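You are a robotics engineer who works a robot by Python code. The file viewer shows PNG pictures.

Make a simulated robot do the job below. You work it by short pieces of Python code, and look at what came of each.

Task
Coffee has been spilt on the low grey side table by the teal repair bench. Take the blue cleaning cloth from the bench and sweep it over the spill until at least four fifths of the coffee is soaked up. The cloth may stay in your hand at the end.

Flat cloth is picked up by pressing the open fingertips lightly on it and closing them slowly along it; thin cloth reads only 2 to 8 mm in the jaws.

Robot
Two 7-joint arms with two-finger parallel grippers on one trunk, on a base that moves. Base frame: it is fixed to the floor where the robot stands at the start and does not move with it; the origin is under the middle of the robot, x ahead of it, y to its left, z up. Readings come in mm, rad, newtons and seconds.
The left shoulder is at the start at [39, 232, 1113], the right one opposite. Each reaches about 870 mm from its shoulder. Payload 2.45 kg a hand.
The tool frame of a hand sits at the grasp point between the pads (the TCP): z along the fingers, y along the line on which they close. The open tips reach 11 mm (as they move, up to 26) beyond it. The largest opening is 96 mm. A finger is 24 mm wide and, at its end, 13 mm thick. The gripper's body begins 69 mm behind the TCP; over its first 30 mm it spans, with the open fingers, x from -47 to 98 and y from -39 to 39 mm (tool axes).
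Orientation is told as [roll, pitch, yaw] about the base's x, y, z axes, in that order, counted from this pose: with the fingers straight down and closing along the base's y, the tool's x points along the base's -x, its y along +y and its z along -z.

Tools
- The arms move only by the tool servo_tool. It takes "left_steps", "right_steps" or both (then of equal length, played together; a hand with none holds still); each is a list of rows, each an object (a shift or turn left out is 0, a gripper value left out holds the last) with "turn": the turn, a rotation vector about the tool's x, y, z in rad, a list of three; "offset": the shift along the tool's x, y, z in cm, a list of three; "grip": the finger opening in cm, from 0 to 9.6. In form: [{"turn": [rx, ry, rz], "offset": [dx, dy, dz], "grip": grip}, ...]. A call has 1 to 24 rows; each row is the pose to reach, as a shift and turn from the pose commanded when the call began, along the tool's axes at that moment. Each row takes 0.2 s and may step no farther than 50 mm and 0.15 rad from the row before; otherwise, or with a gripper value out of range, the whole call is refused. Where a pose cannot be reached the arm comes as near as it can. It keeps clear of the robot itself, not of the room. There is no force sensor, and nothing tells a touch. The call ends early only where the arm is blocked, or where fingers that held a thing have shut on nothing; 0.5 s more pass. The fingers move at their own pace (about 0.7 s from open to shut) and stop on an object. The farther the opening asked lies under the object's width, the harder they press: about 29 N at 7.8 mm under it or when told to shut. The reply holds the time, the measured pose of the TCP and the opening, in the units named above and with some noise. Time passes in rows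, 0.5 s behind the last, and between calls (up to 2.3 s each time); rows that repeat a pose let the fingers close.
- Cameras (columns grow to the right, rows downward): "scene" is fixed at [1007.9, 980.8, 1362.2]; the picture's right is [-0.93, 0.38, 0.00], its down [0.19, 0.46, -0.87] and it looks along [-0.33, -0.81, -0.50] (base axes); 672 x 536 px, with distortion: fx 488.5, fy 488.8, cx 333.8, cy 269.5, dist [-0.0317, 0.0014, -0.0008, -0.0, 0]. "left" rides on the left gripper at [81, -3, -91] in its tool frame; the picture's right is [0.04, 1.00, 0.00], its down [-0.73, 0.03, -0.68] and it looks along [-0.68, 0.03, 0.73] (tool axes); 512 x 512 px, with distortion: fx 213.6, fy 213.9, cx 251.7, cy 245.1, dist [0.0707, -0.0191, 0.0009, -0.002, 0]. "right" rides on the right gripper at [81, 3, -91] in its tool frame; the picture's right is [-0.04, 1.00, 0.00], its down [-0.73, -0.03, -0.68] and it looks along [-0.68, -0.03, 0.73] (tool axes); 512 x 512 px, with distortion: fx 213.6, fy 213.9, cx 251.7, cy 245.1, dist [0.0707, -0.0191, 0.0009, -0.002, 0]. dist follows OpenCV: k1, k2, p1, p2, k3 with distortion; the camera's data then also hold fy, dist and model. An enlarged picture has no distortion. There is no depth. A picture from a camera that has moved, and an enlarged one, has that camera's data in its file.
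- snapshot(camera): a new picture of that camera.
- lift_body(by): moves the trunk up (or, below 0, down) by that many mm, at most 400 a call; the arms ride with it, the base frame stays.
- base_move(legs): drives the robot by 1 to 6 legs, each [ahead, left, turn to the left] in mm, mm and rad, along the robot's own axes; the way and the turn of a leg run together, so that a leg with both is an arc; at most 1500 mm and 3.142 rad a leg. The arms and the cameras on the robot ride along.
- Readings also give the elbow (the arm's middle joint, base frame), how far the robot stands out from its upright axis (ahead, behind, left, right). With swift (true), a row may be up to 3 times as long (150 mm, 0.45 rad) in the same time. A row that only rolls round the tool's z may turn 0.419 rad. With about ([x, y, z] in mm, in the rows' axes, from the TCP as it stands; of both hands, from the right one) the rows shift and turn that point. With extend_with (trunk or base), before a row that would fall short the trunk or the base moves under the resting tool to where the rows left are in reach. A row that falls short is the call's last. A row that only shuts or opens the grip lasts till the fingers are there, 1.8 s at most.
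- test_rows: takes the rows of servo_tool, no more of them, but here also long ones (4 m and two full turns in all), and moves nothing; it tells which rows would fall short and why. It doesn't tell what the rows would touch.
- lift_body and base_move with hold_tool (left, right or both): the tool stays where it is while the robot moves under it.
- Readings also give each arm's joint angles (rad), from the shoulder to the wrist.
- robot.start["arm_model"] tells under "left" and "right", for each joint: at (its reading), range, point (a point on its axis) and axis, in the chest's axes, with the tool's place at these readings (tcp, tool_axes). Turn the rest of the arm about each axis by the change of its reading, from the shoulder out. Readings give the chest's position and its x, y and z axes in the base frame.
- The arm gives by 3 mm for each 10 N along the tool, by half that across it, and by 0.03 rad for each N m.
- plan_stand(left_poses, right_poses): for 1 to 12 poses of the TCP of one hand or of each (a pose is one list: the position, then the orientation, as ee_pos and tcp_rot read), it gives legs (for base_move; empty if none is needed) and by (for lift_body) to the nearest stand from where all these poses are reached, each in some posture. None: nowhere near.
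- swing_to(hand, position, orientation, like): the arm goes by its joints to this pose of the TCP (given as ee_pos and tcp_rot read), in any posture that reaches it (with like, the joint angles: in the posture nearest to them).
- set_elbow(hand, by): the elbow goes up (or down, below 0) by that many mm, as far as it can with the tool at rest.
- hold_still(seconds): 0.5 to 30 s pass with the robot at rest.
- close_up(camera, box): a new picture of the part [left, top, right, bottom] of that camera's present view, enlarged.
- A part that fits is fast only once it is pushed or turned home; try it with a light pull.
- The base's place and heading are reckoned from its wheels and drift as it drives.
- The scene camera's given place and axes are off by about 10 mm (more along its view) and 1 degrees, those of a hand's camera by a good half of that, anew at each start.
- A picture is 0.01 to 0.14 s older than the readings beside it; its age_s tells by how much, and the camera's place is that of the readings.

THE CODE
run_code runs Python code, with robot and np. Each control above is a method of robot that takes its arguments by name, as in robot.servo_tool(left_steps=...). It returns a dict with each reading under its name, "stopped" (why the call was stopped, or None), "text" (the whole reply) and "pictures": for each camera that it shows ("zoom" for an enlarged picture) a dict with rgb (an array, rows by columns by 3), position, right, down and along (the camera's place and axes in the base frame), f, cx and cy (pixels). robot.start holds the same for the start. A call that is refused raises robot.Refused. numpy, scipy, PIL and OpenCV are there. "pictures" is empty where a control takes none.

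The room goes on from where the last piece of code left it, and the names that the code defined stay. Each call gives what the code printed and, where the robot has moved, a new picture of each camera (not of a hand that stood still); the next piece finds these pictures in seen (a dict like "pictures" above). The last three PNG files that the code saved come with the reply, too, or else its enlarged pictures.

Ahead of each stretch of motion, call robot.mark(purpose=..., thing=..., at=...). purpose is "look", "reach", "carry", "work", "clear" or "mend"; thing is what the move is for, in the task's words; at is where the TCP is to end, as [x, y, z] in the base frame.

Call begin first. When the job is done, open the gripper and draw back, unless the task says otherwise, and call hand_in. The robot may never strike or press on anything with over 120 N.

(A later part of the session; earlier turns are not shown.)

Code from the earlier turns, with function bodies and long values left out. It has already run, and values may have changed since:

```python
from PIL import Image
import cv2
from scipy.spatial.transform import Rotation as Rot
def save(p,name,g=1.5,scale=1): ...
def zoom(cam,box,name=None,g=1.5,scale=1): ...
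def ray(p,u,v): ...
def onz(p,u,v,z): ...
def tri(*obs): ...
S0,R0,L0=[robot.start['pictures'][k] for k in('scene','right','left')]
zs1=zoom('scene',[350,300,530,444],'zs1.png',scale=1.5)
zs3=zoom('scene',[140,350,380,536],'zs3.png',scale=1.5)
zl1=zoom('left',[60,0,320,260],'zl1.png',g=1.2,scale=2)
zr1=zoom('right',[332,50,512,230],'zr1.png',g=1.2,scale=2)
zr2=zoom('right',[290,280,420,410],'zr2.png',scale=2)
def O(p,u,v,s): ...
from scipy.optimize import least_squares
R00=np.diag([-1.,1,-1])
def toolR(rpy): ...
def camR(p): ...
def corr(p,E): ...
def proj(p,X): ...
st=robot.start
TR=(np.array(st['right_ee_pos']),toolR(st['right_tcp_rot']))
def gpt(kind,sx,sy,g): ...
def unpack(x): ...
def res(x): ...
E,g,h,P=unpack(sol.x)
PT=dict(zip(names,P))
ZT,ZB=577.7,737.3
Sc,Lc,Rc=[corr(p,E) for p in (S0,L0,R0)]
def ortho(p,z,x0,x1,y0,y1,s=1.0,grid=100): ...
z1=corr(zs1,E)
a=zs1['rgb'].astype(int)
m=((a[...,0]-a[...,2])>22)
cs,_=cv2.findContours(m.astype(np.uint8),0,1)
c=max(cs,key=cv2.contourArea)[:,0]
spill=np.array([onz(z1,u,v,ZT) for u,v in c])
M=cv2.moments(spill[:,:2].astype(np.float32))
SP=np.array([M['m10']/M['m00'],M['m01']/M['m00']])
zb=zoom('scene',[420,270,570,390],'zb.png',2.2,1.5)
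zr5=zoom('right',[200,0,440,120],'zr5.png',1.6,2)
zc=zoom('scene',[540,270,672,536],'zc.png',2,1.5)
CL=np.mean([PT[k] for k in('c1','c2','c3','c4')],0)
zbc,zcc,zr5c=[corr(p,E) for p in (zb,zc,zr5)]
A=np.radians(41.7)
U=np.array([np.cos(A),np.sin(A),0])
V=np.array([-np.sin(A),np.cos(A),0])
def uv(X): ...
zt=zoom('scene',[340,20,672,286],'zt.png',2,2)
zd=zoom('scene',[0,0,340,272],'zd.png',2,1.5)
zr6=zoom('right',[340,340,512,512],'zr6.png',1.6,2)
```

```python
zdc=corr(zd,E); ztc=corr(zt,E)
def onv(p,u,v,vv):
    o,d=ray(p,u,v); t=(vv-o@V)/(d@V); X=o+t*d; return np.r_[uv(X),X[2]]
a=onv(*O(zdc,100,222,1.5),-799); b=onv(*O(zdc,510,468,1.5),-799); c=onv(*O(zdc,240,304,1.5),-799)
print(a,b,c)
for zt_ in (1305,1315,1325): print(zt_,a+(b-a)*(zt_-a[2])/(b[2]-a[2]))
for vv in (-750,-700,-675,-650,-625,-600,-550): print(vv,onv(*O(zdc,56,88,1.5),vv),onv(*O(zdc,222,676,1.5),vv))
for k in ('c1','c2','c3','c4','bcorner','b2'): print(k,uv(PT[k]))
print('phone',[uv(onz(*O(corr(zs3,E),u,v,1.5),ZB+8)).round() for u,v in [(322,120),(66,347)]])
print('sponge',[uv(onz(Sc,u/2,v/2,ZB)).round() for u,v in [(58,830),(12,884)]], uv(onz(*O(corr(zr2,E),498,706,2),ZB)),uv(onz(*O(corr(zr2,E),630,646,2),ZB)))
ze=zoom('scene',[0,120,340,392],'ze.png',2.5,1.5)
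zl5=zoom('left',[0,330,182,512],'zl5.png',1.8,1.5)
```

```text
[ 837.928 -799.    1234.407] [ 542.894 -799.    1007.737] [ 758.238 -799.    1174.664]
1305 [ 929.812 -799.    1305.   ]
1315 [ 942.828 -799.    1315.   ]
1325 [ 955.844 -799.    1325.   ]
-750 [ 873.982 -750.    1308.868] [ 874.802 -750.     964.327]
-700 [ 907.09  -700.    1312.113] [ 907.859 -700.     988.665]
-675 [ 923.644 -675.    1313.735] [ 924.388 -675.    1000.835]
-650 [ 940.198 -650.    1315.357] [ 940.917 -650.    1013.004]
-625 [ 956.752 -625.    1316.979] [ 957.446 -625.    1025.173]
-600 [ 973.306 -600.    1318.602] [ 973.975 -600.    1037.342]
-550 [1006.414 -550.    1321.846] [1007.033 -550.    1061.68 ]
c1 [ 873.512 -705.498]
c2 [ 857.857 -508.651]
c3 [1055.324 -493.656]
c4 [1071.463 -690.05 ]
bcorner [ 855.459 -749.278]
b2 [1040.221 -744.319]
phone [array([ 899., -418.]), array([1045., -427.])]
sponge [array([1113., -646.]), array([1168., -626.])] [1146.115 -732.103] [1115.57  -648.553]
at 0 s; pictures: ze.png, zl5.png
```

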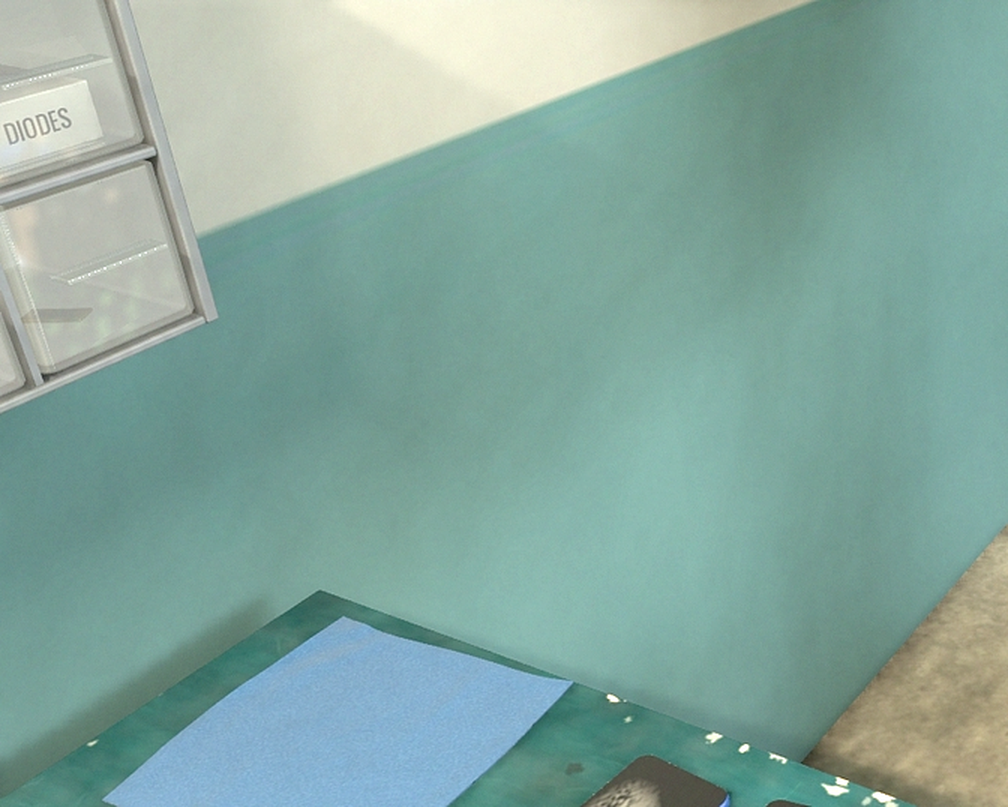

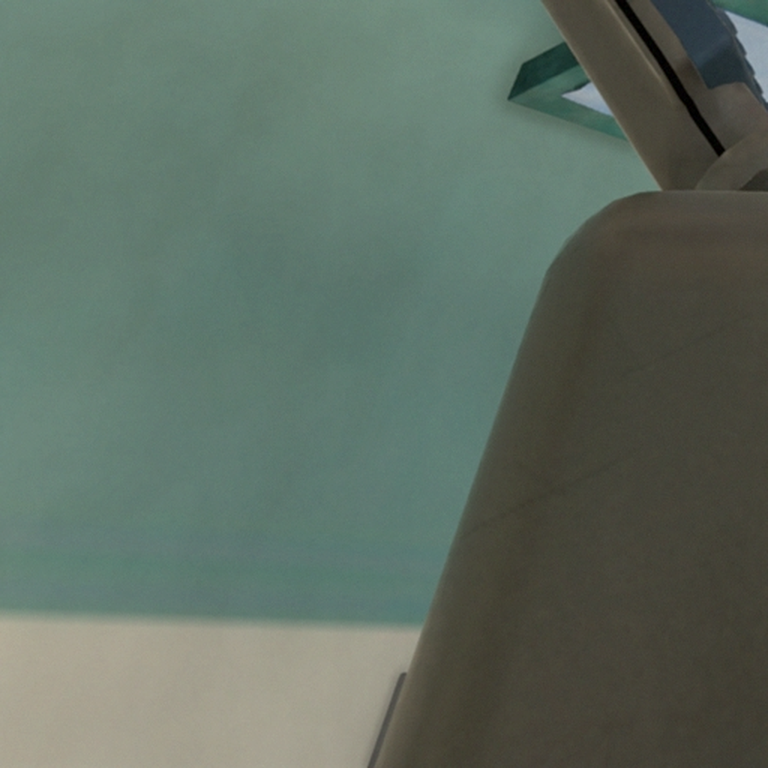

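```python
zl5['cam']='left'; print(onv(*O(corr(zl5,E),402,674,1.5),-795))
AM=robot.start['arm_model']
def fk(hand,q):
    m=AM[hand]; R=np.eye(3); t=np.zeros(3); pts=[]
    for i in range(7):
        p=np.array(m['point'][i]); a=np.array(m['axis'][i]); a=a/np.linalg.norm(a)
        pts.append(R@p+t)
        Ri=Rot.from_rotvec(a*(q[i]-m['at'][i])).as_matrix()
        t=t+R@(p-Ri@p); R=R@Ri
    return R@np.array(m['tcp'])+t, R@np.array(m['tool_axes']).T, np.array(pts)
for q4 in (0.035,0.3,0.5,0.7,0.9,1.2,2.0,2.5):
    t,R,p=fk('left',[0,0,0,q4,0,0,0]); print(q4,np.linalg.norm(p[5]-p[1]),p[3],p[5],t)
print(fk('right',[0]*7))
cur=dict(robot.start)
def pose(hand,s=None):
    s=s or cur; return np.array(s[hand+'_ee_pos'],float),toolR(s[hand+'_tcp_rot'])
def row(p0,R0,p,R,grip=None):
    d={'offset':[float(x) for x in R0.T@(np.asarray(p)-p0)/10],'turn':[float(x) for x in Rot.from_matrix(R0.T@R).as_rotvec()]}
    if grip is not None: d['grip']=float(grip)
    return d
p0,R0_=pose('left')
for x,y,pt in [(620,380,0),(660,380,0),(700,380,0),(740,380,0),(780,380,0),(710,380,-0.3),(760,380,-.3)]:
    r=robot.test_rows(left_steps=[row(p0,R0_,[x,y,750],toolR([0,pt,0.2]))]); print(x,y,pt,r['text'])
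```

```text
[ 945.743 -795.    1019.48 ]
0.035 660.951316188326 [  46.827  231.467 -341.862] [  28.936  231.917 -659.617] [  37.101  232.187 -866.086]
0.3 661.6622897856221 [  46.827  231.467 -341.862] [ 112.784  231.922 -653.211] [ 174.739  232.189 -850.334]
0.5 654.5235448643897 [  46.827  231.467 -341.862] [ 173.325  231.909 -633.901] [ 273.207  232.162 -814.786]
0.7 640.8558431216175 [  46.827  231.467 -341.862] [ 228.822  231.88  -602.949] [ 362.65   232.112 -760.384]
0.9 620.7964603880397 [  46.827  231.467 -341.862] [ 277.065  231.839 -561.587] [ 439.503  232.04  -689.297]
1.2 579.1811041995428 [  46.827  231.467 -341.862] [ 331.715  231.756 -483.734] [ 524.638  231.898 -557.736]
2.0 408.278894899643 [  46.827  231.467 -341.862] [ 347.083  231.468 -236.339] [ 534.58   231.421 -149.502]
2.5 266.893477021464 [  46.827  231.467 -341.862] [ 259.736  231.302 -105.307] [382.648 231.152  60.791]
(array([  18.949, -232.658, -865.993]), array([[-1.   , -0.   ,  0.004],
       [-0.   ,  1.   ,  0.001],
       [-0.004,  0.001, -1.   ]]), array([[  15.1  , -162.7  ,    0.7  ],
       [  15.091, -233.7  ,    0.619],
       [  15.602, -233.626, -102.344],
       [  47.073, -233.327, -342.409],
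       [  17.052, -233.175, -443.884],
       [  17.987, -232.936, -659.366],
       [  18.296, -232.852, -714.441]]))
620 380 0 every row is in reach
660 380 0 every row is in reach
700 380 0 left hand would fall short: row 1 (row 1: the arm is stretched; short by 33.0 mm and 0.017 rad; the last pose is in reach with the trunk moved by -100.0 mm; with extend_with the robot looks for a place from which the rows are in reach)
740 380 0 left hand would fall short: row 1 (row 1: the arm is stretched; short by 75.0 mm and 0.052 rad; the last pose is in reach with the trunk moved by -200.0 mm; with extend_with the robot looks for a place from which the rows are in reach)
780 380 0 left hand would fall short: row 1 (row 1: the arm is stretched; short by 116.0 mm and 0.07 rad; no clear posture reaches the last pose from here; it does with the base 100.0 mm ahead and 0.0 to the left and the trunk moved by -150.0; with extend_with the robot looks for a place from which the rows are in reach)
710 380 -0.3 every row is in reach
760 380 -0.3 left hand would fall short: row 1 (row 1: the arm is stretched; short by 39.0 mm and 0.052 rad; the last pose is in reach with the trunk moved by -200.0 mm; with extend_with the robot looks for a place from which the rows are in reach)
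at 0 s; pictures: scene
```

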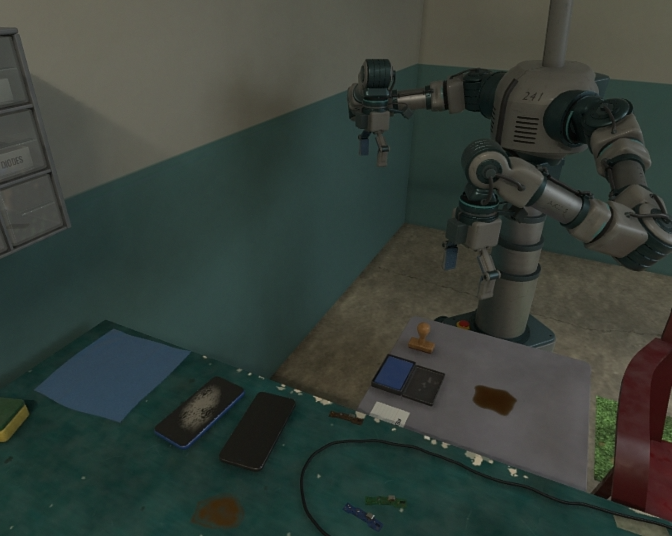

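```python
import re
for z in (750,650):
  for x in (670,680,690,700,710,720,730,740,750,760,770,780):
    r=robot.test_rows(left_steps=[row(p0,R0_,[x,380,z],toolR([0,0,0.2]))]); print(x,z,re.sub(r'.*rad; ','',r['text'])[:130])
```

```text
670 750 every row is in reach
680 750 the last pose is in reach with the trunk moved by -150.0 mm; with extend_with the robot looks for a place from which the rows are 
690 750 the last pose is in reach with the trunk moved by -50.0 mm; with extend_with the robot looks for a place from which the rows are i
700 750 the last pose is in reach with the trunk moved by -100.0 mm; with extend_with the robot looks for a place from which the rows are 
710 750 the last pose is in reach with the trunk moved by -100.0 mm; with extend_with the robot looks for a place from which the rows are 
720 750 the last pose is in reach with the trunk moved by -150.0 mm; with extend_with the robot looks for a place from which the rows are 
730 750 the last pose is in reach with the trunk moved by -150.0 mm; with extend_with the robot looks for a place from which the rows are 
740 750 the last pose is in reach with the trunk moved by -200.0 mm; with extend_with the robot looks for a place from which the rows are 
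750 750 the last pose is in reach with the trunk moved by -250.0 mm; with extend_with the robot looks for a place from which the rows are 
760 750 the last pose is in reach with the trunk moved by -250.0 mm; with extend_with the robot looks for a place from which the rows are 
770 750 no clear posture reaches the last pose from here; it does with the base 100.0 mm ahead and 0.0 to the left and the trunk moved by 
780 750 no clear posture reaches the last pose from here; it does with the base 100.0 mm ahead and 0.0 to the left and the trunk moved by 
670 650 the last pose is in reach with the trunk moved by -150.0 mm; with extend_with the robot looks for a place from which the rows are 
680 650 the last pose is in reach with the trunk moved by -200.0 mm; with extend_with the robot looks for a place from which the rows are 
690 650 the last pose is in reach with the trunk moved by -200.0 mm; with extend_with the robot looks for a place from which the rows are 
700 650 the last pose is in reach with the trunk moved by -250.0 mm; with extend_with the robot looks for a place from which the rows are 
710 650 the last pose is in reach with the trunk moved by -250.0 mm; with extend_with the robot looks for a place from which the rows are 
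720 650 the last pose is in reach with the trunk moved by -250.0 mm; with extend_with the robot looks for a place from which the rows are 
730 650 the last pose is in reach with the trunk moved by -200.0 mm; with extend_with the robot looks for a place from which the rows are 
740 650 the last pose is in reach with the trunk moved by -200.0 mm; with extend_with the robot looks for a place from which the rows are 
750 650 the last pose is in reach with the trunk moved by -250.0 mm; with extend_with the robot looks for a place from which the rows are 
760 650 the last pose is in reach with the trunk moved by -250.0 mm; with extend_with the robot looks for a place from which the rows are 
770 650 the last pose is in reach with the trunk moved by -250.0 mm; with extend_with the robot looks for a place from which the rows are 
780 650 no clear posture reaches the last pose from here; it does with the base 200.0 mm ahead and 0.0 to the left; with extend_with the r
at 0 s; pictures: scene
```

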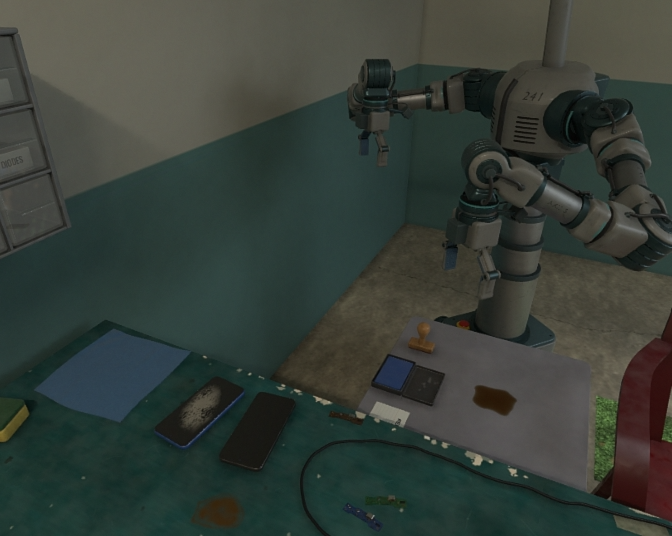

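```python
def Rz(a): return Rot.from_euler('z',a).as_matrix()
def chest(bx,by,th,drop):
    pt=0.0966+0.00125*drop
    return np.array([bx,by,0])+Rz(th)@np.array([263*np.sin(pt),2,1114-drop]), Rz(th)@Rot.from_euler('y',pt).as_matrix()
def ik(hand,ch,p,R,q0,elbow=None,we=0.02):
    c,C=ch; lo,hi=np.array(AM[hand]['range']).T
    def f(q):
        t,Rt,pts=fk(hand,q)
        r=[c+C@t-p,300*Rot.from_matrix((C@Rt).T@R).as_rotvec(),0.3*(q-q0)]
        if elbow is not None: r.append(we*(c+C@pts[3]-elbow))
        return np.concatenate(r)
    s=least_squares(f,np.clip(q0,lo+.011,hi-.011),bounds=(lo+.01,hi-.01))
    t,Rt,pts=fk(hand,s.x)
    return s.x,np.linalg.norm(s.fun[:6]),c+pts@C.T
def W(u,v,z): return u*U+v*V+np.array([0,0,z])
legs_=[W(u,v,0) for u in (359,381) for v in (-201,-176,205,230)]
def base_clear(bx,by,th):
    cs=np.array([[280,225,0],[280,-225,0],[-291,225,0],[-291,-225,0]])@Rz(th).T+[bx,by,0]
    wall=(cs@V).min()+800
    d=[]
    for L in legs_:
        l=Rz(th).T@(L-[bx,by,0]); d.append(np.hypot(max(l[0]-280,-291-l[0],0),max(abs(l[1])-225,0)))
    return round(wall),round(min(d))
qR=np.array(st['right_joint angles']); qL=np.array(st['left_joint angles'])
for tgt,yaw in [([270,-60,620],0),([270,-60,620],0.6),([280,-80,660],0.6)]:
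    q=qR.copy()
    for s in np.linspace(0,1,8):
        q,e,pts=ik('right',chest(0,0,0,0),TR[0]*(1-s)+s*np.array(tgt),toolR([0,0,yaw*s]),q,elbow=np.array([329,-413,1054])*(1-s)+s*np.array([10,-290,780]))
    print(tgt,q,round(e,1),pts[3],pts[5])
    q2,e,pts2=ik('right',chest(0,0,0,180),np.array(tgt)-[0,0,180],toolR([0,0,yaw]),q)
    print('   bowed',q2,round(e,1),pts2[1],pts2[3],pts2[5])
for bx,by,th in [(380,-190,0),(378,-187,-0.09),(369,-188,-0.175),(365,-195,-0.26)]:
    print((bx,by,th),base_clear(bx,by,th))
    for drop in (140,200):
        ch=chest(bx,by,th,drop)
        for tilt in (0,-0.2):
            q,e,pts=ik('left',ch,W(950,-590,748),toolR([0,tilt,0.80]),qL)
            print('  ',drop,tilt,q,round(e,1),'reach',round(np.linalg.norm(pts[5]-pts[1])),pts[3].round())
        for u,v in [(750,-300),(650,-100),(620,50),(542,48),(460,48)]:
            q,e,pts=ik('left',ch,W(u,v,610 if v>0 else 800),toolR([0,0,0.8]),q)
            if v>0: print('      wipe',u,v,q,round(e,1),pts[3].round())
```

```text
[270, -60, 620] [ 0.195  0.334 -0.924  2.012 -2.852  1.795 -2.14 ] 0.0 [  92.868 -321.016  784.583] [270.066 -59.979 826.632]
   bowed [ 0.42   0.431 -1.102  2.131 -2.852  1.779 -1.951] 0.0 [  97.641 -231.7    929.811] [ 144.628 -350.151  609.736] [270.031 -59.944 646.63 ]
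[270, -60, 620] [ 0.195  0.334 -0.924  2.012 -2.852  1.795 -2.74 ] 0.0 [  92.883 -321.009  784.583] [270.067 -59.963 826.632]
   bowed [ 0.42   0.431 -1.102  2.131 -2.852  1.779 -2.551] 0.0 [  97.641 -231.7    929.811] [ 144.645 -350.142  609.735] [270.032 -59.928 646.63 ]
[280, -80, 660] [ 0.163  0.316 -0.795  2.122 -2.852  1.93  -2.829] 0.0 [  85.423 -317.341  782.507] [280.06  -79.966 866.63 ]
   bowed [ 0.357  0.418 -0.948  2.252 -2.852  1.915 -2.657] 0.0 [  97.641 -231.7    929.812] [ 128.344 -348.188  607.051] [280.039 -79.929 686.63 ]
(380, -190, 0) (51, 54)
   140 0 [ 1.636  0.412 -0.8    0.516  0.876 -1.719  0.776] 0.0 reach 654 [786. 160. 927.]
   140 -0.2 [ 1.487  0.514 -0.76   0.91   0.756 -1.72   0.945] 0.0 reach 620 [763. 194. 886.]
      wipe 620 50 [ 1.782  2.475 -2.049  1.89   1.444 -1.072  0.237] 0.0 [212. 277. 972.]
      wipe 542 48 [ 1.501  2.556 -2.144  2.045  1.487 -0.771  0.239] 0.0 [ 203.  254. 1046.]
      wipe 460 48 [ 1.231  2.556 -2.328  2.144  1.491 -0.392  0.22 ] 0.0 [ 229.  251. 1110.]
   200 0 [ 1.716  0.49  -0.741  0.744  0.881 -1.898  0.861] 0.0 reach 637 [795. 187. 871.]
   200 -0.2 [ 1.603  0.558 -0.716  1.044  0.773 -1.874  0.974] 0.0 reach 603 [778. 208. 840.]
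      wipe 620 50 [ 1.711  2.556 -1.883  1.952  1.576 -1.116  0.169] 0.0 [218. 257. 955.]
      wipe 542 48 [ 1.161  2.556 -2.041  2.1    1.884 -0.529 -0.003] 0.0 [ 277.  255. 1085.]
      wipe 460 48 [ 0.957  2.556 -2.262  2.19   2.298 -0.212 -0.506] 0.0 [ 311.  252. 1122.]
(378, -187, -0.09) (51, 52)
   140 0 [ 1.528  0.588 -0.72   0.745  0.888 -1.796  0.853] 0.0 reach 637 [788. 185. 903.]
   140 -0.2 [ 1.405  0.656 -0.69   1.044  0.774 -1.764  0.983] 0.0 reach 603 [768. 207. 873.]
      wipe 620 50 [ 1.699  2.556 -2.077  1.861  1.516 -0.98   0.182] 0.0 [234. 273. 994.]
      wipe 542 48 [ 1.348  2.556 -2.237  2.008  1.642 -0.564  0.152] 0.0 [ 254.  269. 1083.]
      wipe 460 48 [ 1.174  2.556 -2.444  2.098  1.696 -0.25   0.043] 0.0 [ 273.  263. 1123.]
   200 0 [ 1.633  0.643 -0.67   0.9    0.901 -1.952  0.909] 0.0 reach 621 [800. 200. 854.]
   200 -0.2 [ 1.529  0.696 -0.646  1.157  0.795 -1.913  1.003] 0.0 reach 586 [784. 217. 830.]
      wipe 620 50 [ 1.397  2.556 -1.983  1.914  1.836 -0.794  0.044] 0.0 [ 281.  270. 1033.]
      wipe 542 48 [ 1.069  2.556 -2.17   2.053  2.179 -0.396 -0.274] 0.0 [ 329.  263. 1102.]
      wipe 460 48 [ 0.956  2.556 -2.401  2.134  2.848 -0.196 -1.055] 0.0 [ 345.  258. 1122.]
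(369, -188, -0.175) (55, 53)
   140 0 [ 1.473  0.712 -0.669  0.813  0.905 -1.814  0.865] 0.0 reach 630 [789. 188. 896.]
   140 -0.2 [ 1.346  0.774 -0.634  1.094  0.799 -1.771  0.99 ] 0.0 reach 596 [769. 209. 871.]
      wipe 620 50 [ 1.547  2.556 -2.146  1.815  1.675 -0.807  0.118] 0.0 [ 269.  281. 1034.]
      wipe 542 48 [ 1.28   2.556 -2.322  1.961  1.821 -0.449  0.022] 0.0 [ 291.  274. 1099.]
      wipe 460 48 [ 1.156  2.556 -2.537  2.049  2.052 -0.176 -0.279] 0.0 [ 302.  268. 1126.]
   200 0 [ 1.585  0.763 -0.621  0.949  0.917 -1.966  0.91 ] 0.0 reach 615 [801. 200. 850.]
   200 -0.2 [ 1.473  0.815 -0.589  1.198  0.819 -1.918  1.003] 0.0 reach 580 [785. 217. 828.]
      wipe 620 50 [ 1.28   2.556 -2.082  1.859  2.046 -0.658 -0.108] 0.0 [ 325.  272. 1059.]
      wipe 542 48 [ 1.049  2.556 -2.276  1.998  2.452 -0.358 -0.524] 0.0 [ 359.  263. 1105.]
      wipe 460 48 [ 1.     2.556 -2.479  2.077  2.852 -0.218 -1.03 ] 11.8 [ 363.  258. 1114.]
(365, -195, -0.26) (54, 59)
   140 0 [ 1.393  0.851 -0.605  0.888  0.938 -1.829  0.869] 0.0 reach 622 [790. 189. 891.]
   140 -0.2 [ 1.258  0.911 -0.562  1.153  0.844 -1.77   0.994] 0.0 reach 587 [769. 209. 871.]
      wipe 620 50 [ 1.453  2.556 -2.235  1.733  1.877 -0.683 -0.026] 0.0 [ 310.  278. 1056.]
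      wipe 542 48 [ 1.249  2.556 -2.422  1.88   2.109 -0.379 -0.232] 0.0 [ 328.  270. 1105.]
      wipe 460 48 [ 1.14   2.556 -2.556  1.985  2.307 -0.227 -0.464] 22.4 [ 339.  264. 1130.]
   200 0 [ 1.513  0.901 -0.558  1.004  0.949 -1.975  0.904] 0.0 reach 608 [803. 198. 846.]
   200 -0.2 [ 1.389  0.953 -0.516  1.246  0.863 -1.914  1.001] 0.0 reach 572 [784. 215. 828.]
      wipe 620 50 [ 1.238  2.556 -2.196  1.769  2.275 -0.602 -0.31 ] 0.0 [ 363.  264. 1067.]
      wipe 542 48 [ 1.066  2.556 -2.392  1.909  2.725 -0.375 -0.784] 0.0 [ 387.  255. 1101.]
      wipe 460 48 [ 1.048  2.556 -2.556  1.992  2.852 -0.265 -0.999] 24.4 [ 386.  252. 1104.]
at 0 s; pictures: none, as the robot has not moved
```

```python
GP=W(952,-590,748)
robot.mark(purpose='reach',thing='blue cleaning cloth',at=[float(x) for x in GP.round()])
cur=robot.lift_body(by=-150); print(cur['text'])
```

```text
time: 2.4
left_ee_pos: [502.5, 390.7, 771.7]
left_tcp_rot: [-0.003, 0.003, 0.0]
left_width: 96.0
left_joint angles: [1.136, 1.04, -0.527, 1.85, 1.311, -2.012, 0.562]
left_elbow: [241.4, 520.4, 853.8]
right_ee_pos: [428.5, -142.4, 830.7]
right_tcp_rot: [-0.004, 0.0, 0.0]
right_width: 96.0
right_joint angles: [1.614, 0.663, -1.011, 2.169, -1.522, 2.016, -1.681]
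right_elbow: [363.3, -426.5, 901.5]
trunk travel left (down, up): [-132.0, 435.0]
robot x, y, heading: [-0.2, -1.2, -0.0]
stands out: [556.0, 291.0, 602.0, 499.0]
chest position: [66.3, 1.0, 963.7]
chest axes: [[0.9533, -0.0004, -0.3019], [0.0, 1.0, -0.0012], [0.3019, 0.0012, 0.9533]]
at 2 s; pictures: scene, right, left
```

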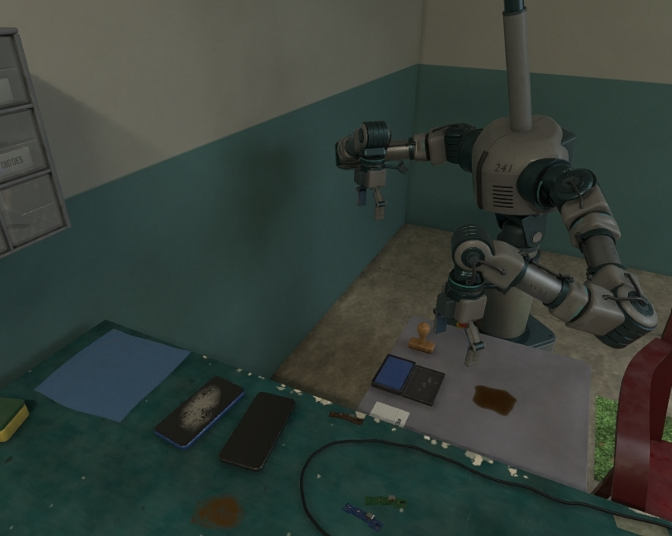

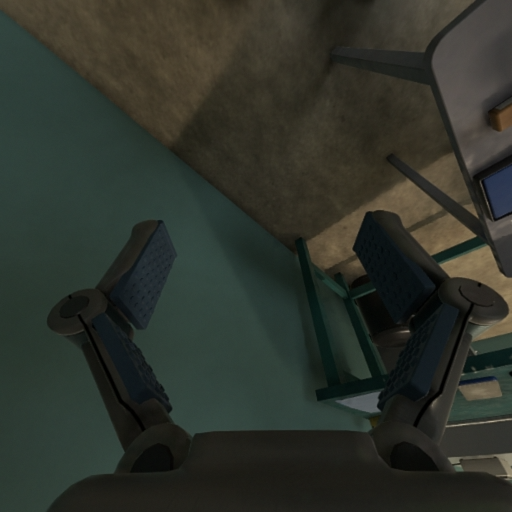

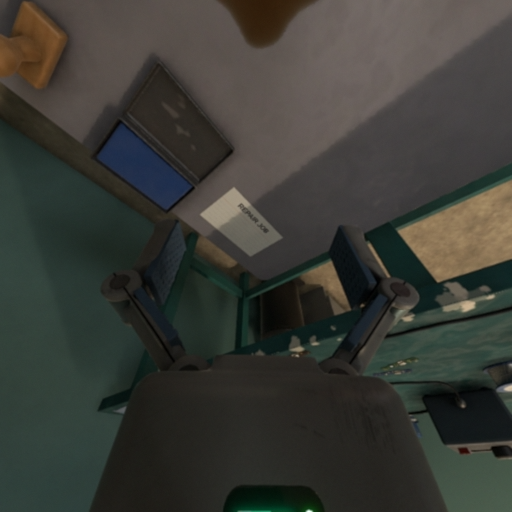

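```python
S1,L1,R1=seen['scene'],seen['left'],seen['right']
S1['cam']='scene';L1['cam']='left';R1['cam']='right'
def zoom(cam,box,name=None,g=1.5,scale=1):
    r=robot.close_up(camera=cam,box=list(box)); p=r['pictures']['zoom']; p['cam']=cam
    if name: save(p,name,g,scale)
    return p
zh=zoom('scene',[465,0,565,80],'zh.png',2,1)
zt=zoom('scene',[320,90,672,371],'zt.png',2,2)
c,C=np.array(cur['chest position']),np.array(cur['chest axes']).T
for hh in (200,300,400,450,500,550): print(hh,c+C[:,2]*hh,proj(Sc,c+C[:,2]*hh))
CH0=(c-np.array([*cur['robot x, y, heading'][:2],0]),C)
def chest(bx,by,th): return np.array([bx,by,0])+Rz(th)@CH0[0],Rz(th)@CH0[1]
def rpy(R): return Rot.from_matrix(R@R00.T).as_euler('xyz')
BX,BY,TH=372,-190,-0.13
for q in ([0.15,0.2,-0.75,1.9,-2.5,1.5,-1.7],[0.2,0.2,-0.7,2.0,-2.6,1.6,-1.7],[0.1,0.25,-0.65,2.1,-2.5,1.5,-1.7],[0.0,0.3,-0.6,2.2,-2.5,1.6,-1.7],[0.0,0.35,-0.65,2.15,-2.6,1.6,-1.7]):
    t,R,pts=fk('right',q); al=np.vstack([pts[[1,3,5]],t]); loc=c+al@C.T
    c2,C2=chest(BX,BY,TH); w=c2+al@C2.T
    print(q,'\n',loc.round().tolist(),'z',(C@R)[:,2],'cam',(c+C@(t+R@[95,0,-100])).round(),'wall',(w@V+800).round())
# check calibration with the new left picture
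print([proj(corr(L1,E),PT[k]) for k in('cardA','cardB','cardC','cardD')])
```

```text
200 [ 126.68    1.24 1154.36] [512.631  90.501]
300 [ 156.87    1.36 1249.69] [509.93   48.812]
400 [ 187.06    1.48 1345.02] [506.857   2.98 ]
450 [ 202.155    1.54  1392.685] [505.161 -21.661]
500 [ 217.25    1.6  1440.35] [503.345 -47.553]
550 [ 232.345    1.66  1488.015] [501.398 -74.78 ]
[0.15, 0.2, -0.75, 1.9, -2.5, 1.5, -1.7] 
 [[81.0, -233.0, 960.0], [51.0, -281.0, 620.0], [280.0, -59.0, 616.0], [219.0, 44.0, 447.0]] z [-0.296  0.5   -0.814] cam [182.  39. 580.] wall [198. 189. 161. 275.]
[0.2, 0.2, -0.7, 2.0, -2.6, 1.6, -1.7] 
 [[81.0, -233.0, 960.0], [69.0, -282.0, 619.0], [305.0, -71.0, 659.0], [269.0, 19.0, 477.0]] z [-0.171  0.437 -0.883] cam [214.  24. 603.] wall [198. 175. 134. 220.]
[0.1, 0.25, -0.65, 2.1, -2.5, 1.5, -1.7] 
 [[81.0, -233.0, 960.0], [37.0, -300.0, 625.0], [280.0, -97.0, 663.0], [247.0, 21.0, 497.0]] z [-0.157  0.571 -0.806] cam [194.  10. 624.] wall [198. 187. 136. 238.]
[0.0, 0.3, -0.6, 2.2, -2.5, 1.6, -1.7] 
 [[81.0, -233.0, 960.0], [6.0, -318.0, 635.0], [254.0, -122.0, 671.0], [208.0, -15.0, 501.0]] z [-0.224  0.517 -0.826] cam [163. -20. 631.] wall [198. 199. 139. 244.]
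[0.0, 0.35, -0.65, 2.15, -2.6, 1.6, -1.7] 
 [[81.0, -233.0, 960.0], [6.0, -333.0, 639.0], [244.0, -122.0, 649.0], [196.0, -42.0, 465.0]] z [-0.234  0.387 -0.892] cam [150. -30. 594.] wall [198. 189. 147. 235.]
[array([201.276, 214.911]), array([235.555, 187.734]), array([283.964, 238.059]), array([251.613, 256.671])]
at 2 s; pictures: zh.png, zt.png
```

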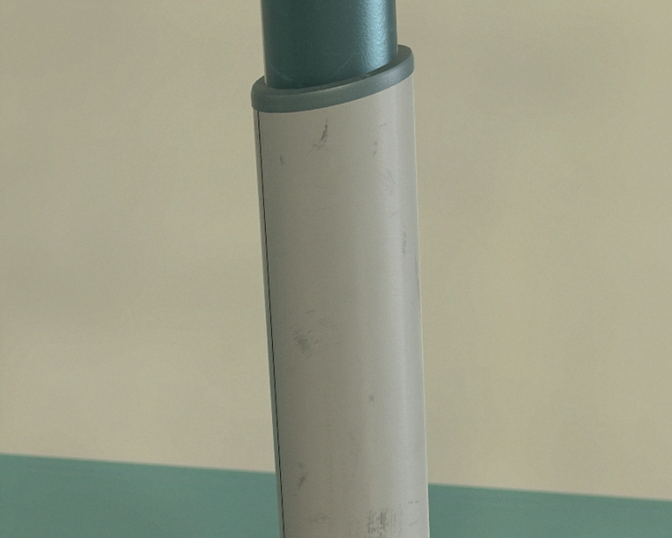

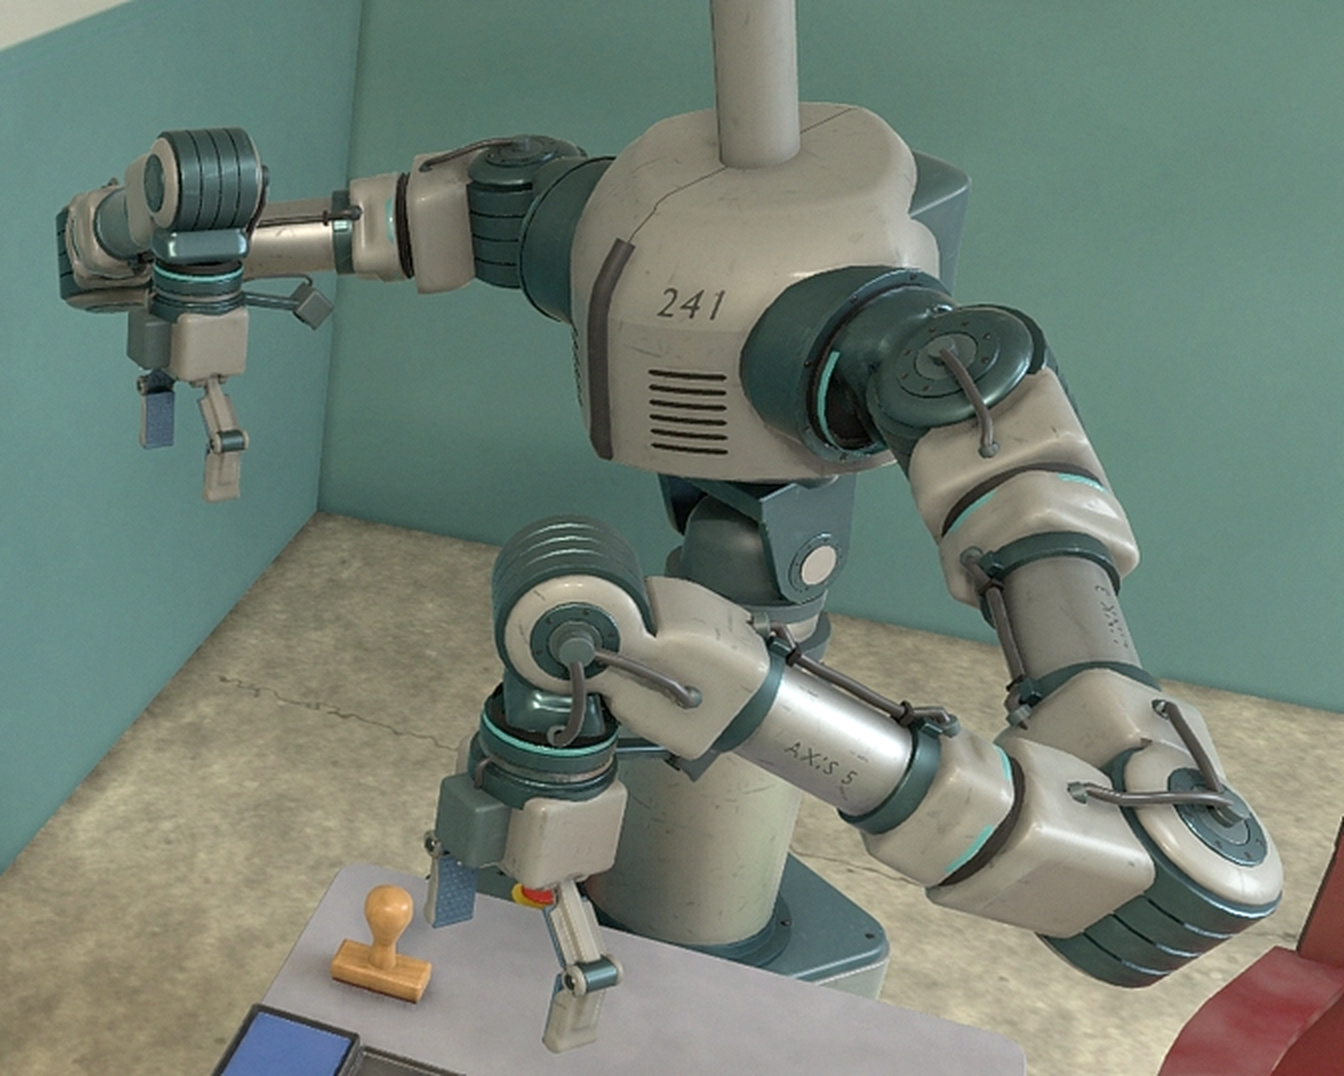

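```python
qT=np.array([-0.02,0.33,-0.58,2.2,-2.68,1.62,-1.68]); qR=np.array(cur['right_joint angles']); qL=np.array(cur['left_joint angles'])
hand_pts=np.array([[x,y,z] for x,y,z in [(12,61,11),(-12,61,11),(12,-61,11),(-12,-61,11),(0,70,-36),(0,-70,-36),(-47,39,-69),(-47,-39,-69),(98,15,-100),(98,-15,-100),(30,39,-69),(30,-39,-69),(-47,39,-120),(-47,-39,-120)]],float)
def boxd(Pw,lo,hi):
    Q=np.c_[uv(Pw),np.asarray(Pw)[:,2]]; return np.linalg.norm(np.maximum(np.maximum(np.array(lo)-Q,Q-np.array(hi)),0),axis=1)
TAB=([310,-218,0],[868,246,578]); BEN=([856,-750,700],[1400,800,737]); CAB=([943,-800,1015],[1400,-642,1318])
for s in np.linspace(0,1,11):
    t,R,pts=fk('right',qR+(qT-qR)*s); H=c+(t+hand_pts@R.T)@C.T; pw=c+pts@C.T
    print(round(s,1),(c+C@t).round(),boxd(H,*TAB).min().round(),boxd(pw,*TAB).min().round(),np.hypot(H[:,0],H[:,1]).min().round(),(pw@V+800).min().round())
t,R,pts=fk('right',qT); pT=c+C@t; oT=rpy(C@R); print(pT,oT)
# base path
def legpath(start,legs,n=20):
    x,y,th=start; out=[]
    for a,l,tn in legs:
        for i in range(n):
            thm=th+tn/n/2; x+=(a*np.cos(thm)-l*np.sin(thm))/n; y+=(a*np.sin(thm)+l*np.cos(thm))/n; th+=tn/n; out.append((x,y,th))
    return out
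for legs in ([[55,-160,-0.12],[318,10,0]],[[65,-185,0],[308,15,-0.12]],[[45,-150,-0.12],[330,0,0]]):
    pa=legpath((0,-1,0),legs); cl=np.array([base_clear(*p) for p in pa]); print(legs,np.array(pa[-1]),cl.min(0),cl[::3,1])
```

```text
0.0 [ 424. -144.  833.] 276.0 449.0 350.0 243.0
0.1 [ 424. -125.  790.] 234.0 407.0 348.0 255.0
0.2 [ 418. -107.  748.] 192.0 366.0 341.0 272.0
0.3 [408. -91. 707.] 152.0 325.0 331.0 294.0
0.4 [394. -77. 668.] 113.0 286.0 318.0 322.0
0.5 [376. -65. 631.] 77.0 251.0 301.0 354.0
0.6 [354. -56. 596.] 49.0 220.0 279.0 389.0
0.7 [328. -51. 562.] 45.0 198.0 254.0 428.0
0.8 [297. -50. 530.] 59.0 187.0 226.0 469.0
0.9 [263. -52. 501.] 86.0 191.0 196.0 507.0
1.0 [223. -59. 475.] 119.0 209.0 163.0 533.0
[222.854 -59.206 474.677] [ 0.183  0.353 -0.717]
[[55, -160, -0.12], [318, 10, 0]] [ 362.19  -192.053   -0.12 ] [57 58] [102  91  80  68  58  63  76  69  66  65  63  62  60  59]
[[65, -185, 0], [308, 15, -0.12]] [ 373.161 -189.494   -0.12 ] [51 53] [102  92  82  73  63  62  72  57  55  57  58  57  57  55]
[[45, -150, -0.12], [330, 0, 0]] [ 363.53  -192.842   -0.12 ] [55 59] [102  93  83  73  63  64  76  63  59  59  59  59  59  59]
at 2 s; pictures: none, as the robot has not moved
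```

```python
qT=np.array([-0.04,0.36,-0.56,2.2,-2.68,1.62,-1.68])
t,R,pts=fk('right',qT); pT=c+C@t; oT=rpy(C@R)
robot.mark(purpose='clear',thing='right arm, tucked in to pass the wall on the way to the cloth',at=[float(x) for x in pT.round()])
cur=robot.swing_to(hand='right',position=[float(x) for x in pT],orientation=[float(x) for x in oT],like=[float(x) for x in qT]); print(cur['stopped'],cur['text'])
t,R,pts=fk('right',cur['right_joint angles']); c2,C2=chest(368,-191,-0.12)
print('wall', ((c2+pts@C2.T)@V+800).round(), ((c2+(t+hand_pts@R.T)@C2.T)@V+800).min())
```

```text
None time: 6.6
left_ee_pos: [503.4, 391.4, 770.5]
left_tcp_rot: [-0.003, 0.005, -0.002]
left_width: 96.0
left_joint angles: [1.14, 1.035, -0.531, 1.845, 1.307, -2.014, 0.56]
left_elbow: [238.8, 519.7, 853.4]
right_ee_pos: [218.8, -76.9, 467.2]
right_tcp_rot: [0.145, 0.343, -0.737]
right_width: 96.0
right_joint angles: [-0.051, 0.356, -0.55, 2.213, -2.683, 1.628, -1.689]
right_elbow: [-5.3, -340.0, 642.8]
trunk travel left (down, up): [-132.0, 435.0]
robot x, y, heading: [-0.3, -1.2, -0.0]
stands out: [557.0, 291.0, 601.0, 410.0]
chest position: [66.3, 1.9, 964.4]
chest axes: [[0.9534, -0.0005, -0.3018], [0.0, 1.0, -0.0016], [0.3018, 0.0016, 0.9534]]
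wall [246. 199. 200. 196. 173. 132. 150.] 113.43132603939512
at 7 s; pictures: scene, right
```

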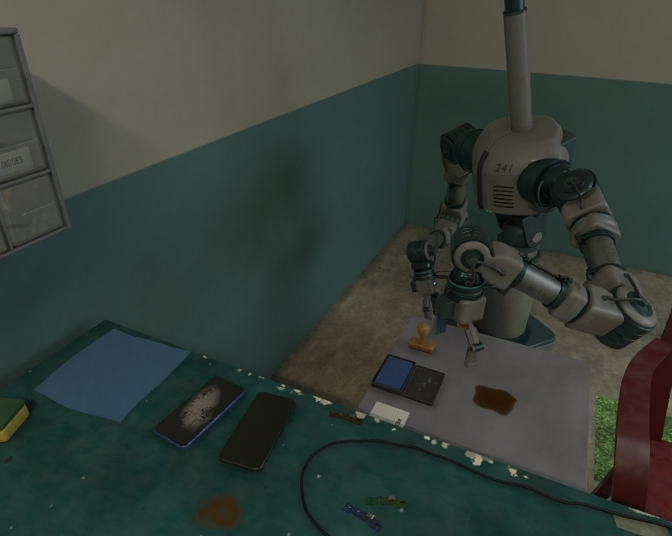

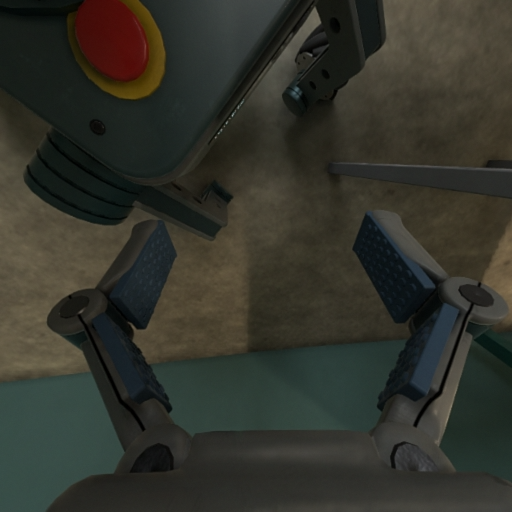

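```python
R2=seen['right']; R2['cam']='right'; R2c=corr(R2,E); save(R2,'r2.png',2.2,2)
print('screw',tri(O(zbc,224,327,1.5),(R2c,97,127)))
for z in (330,280,230):
    print(z,'hip',[onz(R2c,u,v,z)[:2].round() for u,v in [(26,178),(60,210),(110,224)]],'knee',[onz(R2c,u,v,z)[:2].round() for u,v in [(215,239),(385,35),(362,70)]])
print('leg',uv(onz(R2c,332,168,0)),'wall',uv(onz(R2c,10,382,0)),uv(onz(R2c,400,338,0)))
im=np.ascontiguousarray((np.clip(R2['rgb']/255*2.2,0,1)*255).astype(np.uint8)); im=cv2.resize(im,None,fx=2,fy=2)
for z,col in((75,(255,255,0)),(300,(255,0,255))):
    pl=np.array([[x,-225,z] for x in range(40,281,20)]+[[280,y,z] for y in range(-225,226,25)]+[[x,225,z] for x in range(280,40,-20)],float)
    cv2.polylines(im,[(proj(R2c,pl)*2).astype(np.int32)],False,col,1)
Image.fromarray(im).save('r2.png')
```

```text
screw (array([113.191, -97.446, 398.296]), [0.0, 0.0])
330 hip [array([  64., -190.]), array([  96., -200.]), array([ 135., -185.])] knee [array([ 225., -131.]), array([221., 106.]), array([225.,  78.])]
280 hip [array([  40., -219.]), array([  79., -231.]), array([ 126., -213.])] knee [array([ 236., -147.]), array([230., 141.]), array([236., 108.])]
230 hip [array([  15., -248.]), array([  61., -262.]), array([ 117., -240.])] knee [array([ 246., -163.]), array([239., 177.]), array([246., 137.])]
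leg [ 368.989 -187.793] wall [-559.746 -808.768] [ 726.518 -787.866]
at 7 s; pictures: r2.png
```

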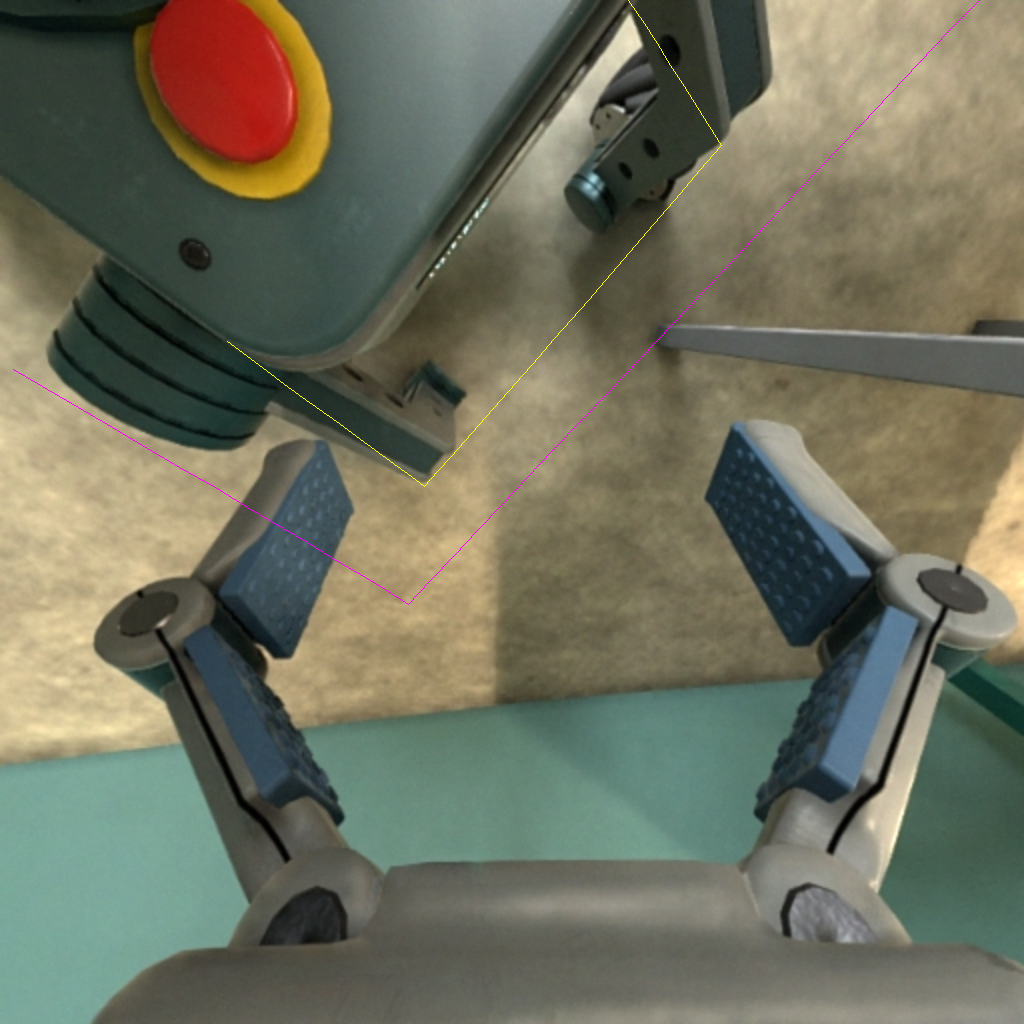

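```python
robot.mark(purpose='reach',thing='blue cleaning cloth',at=[909.,137.,770.])
cur=robot.base_move(legs=[[45,-152,-0.12],[328,2,0]]); print(cur['stopped'],cur['text'])
```

```text
stopped in leg 1: the robot was blocked; the commanded pose is now the measured one time: 11.0
left_ee_pos: [517.9, 353.5, 772.7]
left_tcp_rot: [0.0, 0.002, -0.019]
left_width: 96.0
left_joint angles: [1.14, 1.037, -0.531, 1.845, 1.309, -2.012, 0.56]
left_elbow: [257.1, 489.4, 852.6]
right_ee_pos: [222.9, -107.7, 468.5]
right_tcp_rot: [0.147, 0.342, -0.754]
right_width: 96.0
right_joint angles: [-0.051, 0.356, -0.552, 2.213, -2.684, 1.628, -1.688]
right_elbow: [-8.7, -364.8, 644.9]
trunk travel left (down, up): [-132.0, 434.0]
robot x, y, heading: [5.4, -27.7, -0.017]
stands out: [556.0, 293.0, 600.0, 410.0]
chest position: [73.9, -28.1, 963.2]
chest axes: [[0.9534, -0.0194, -0.3012], [0.0204, 0.9998, 0.0], [0.3012, -0.0061, 0.9536]]
stopped in leg 1: the robot was blocked; the commanded pose is now the measured one
at 11 s; pictures: scene, right, left
```

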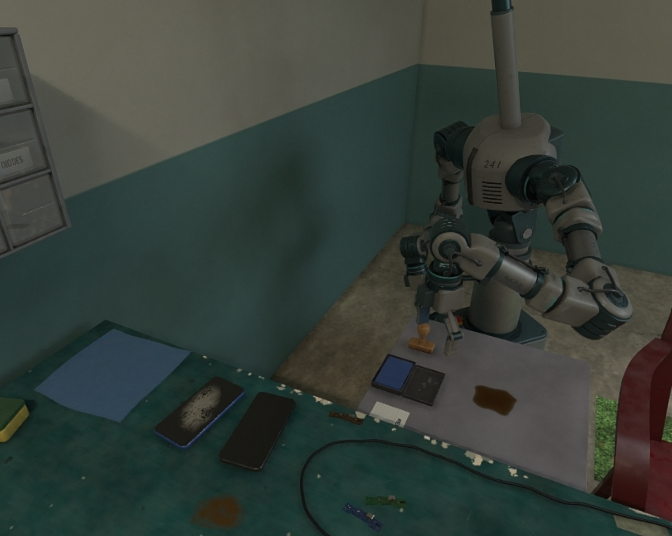

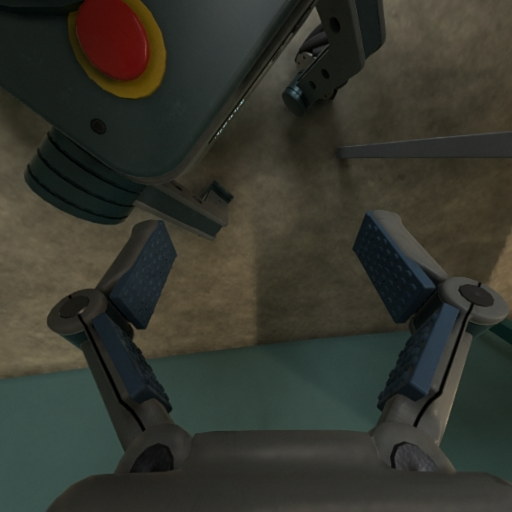

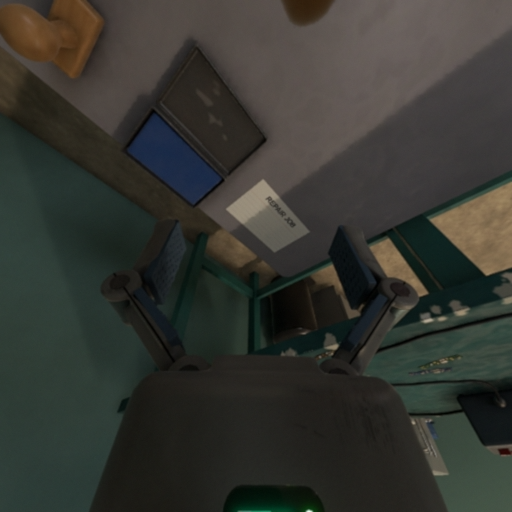

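```python
S3,L3,R3=seen['scene'],seen['left'],seen['right']
S3['cam']='scene';L3['cam']='left';R3['cam']='right'
zt=zoom('scene',[320,90,672,371],'zt.png',2,2)
save(R3,'r3.png',2.5,2)
d=np.abs(cv2.GaussianBlur(S3['rgb'].astype(float),(0,0),1)-cv2.GaussianBlur(S1['rgb'].astype(float),(0,0),1))
save(np.clip(d*8,0,255),'d.png',1,2)
print('leg',uv(onz(corr(R3,E),338,153,0)))
print([proj(corr(L3,E),PT[k]) for k in('cardA','cardB','cardC','cardD')])
```

```text
leg [ 362.991 -186.591]
[array([224.225, 208.67 ]), array([261.32 , 178.936]), array([307.923, 231.456]), array([273.012, 251.709])]
at 11 s; pictures: zt.png, r3.png, d.png
```

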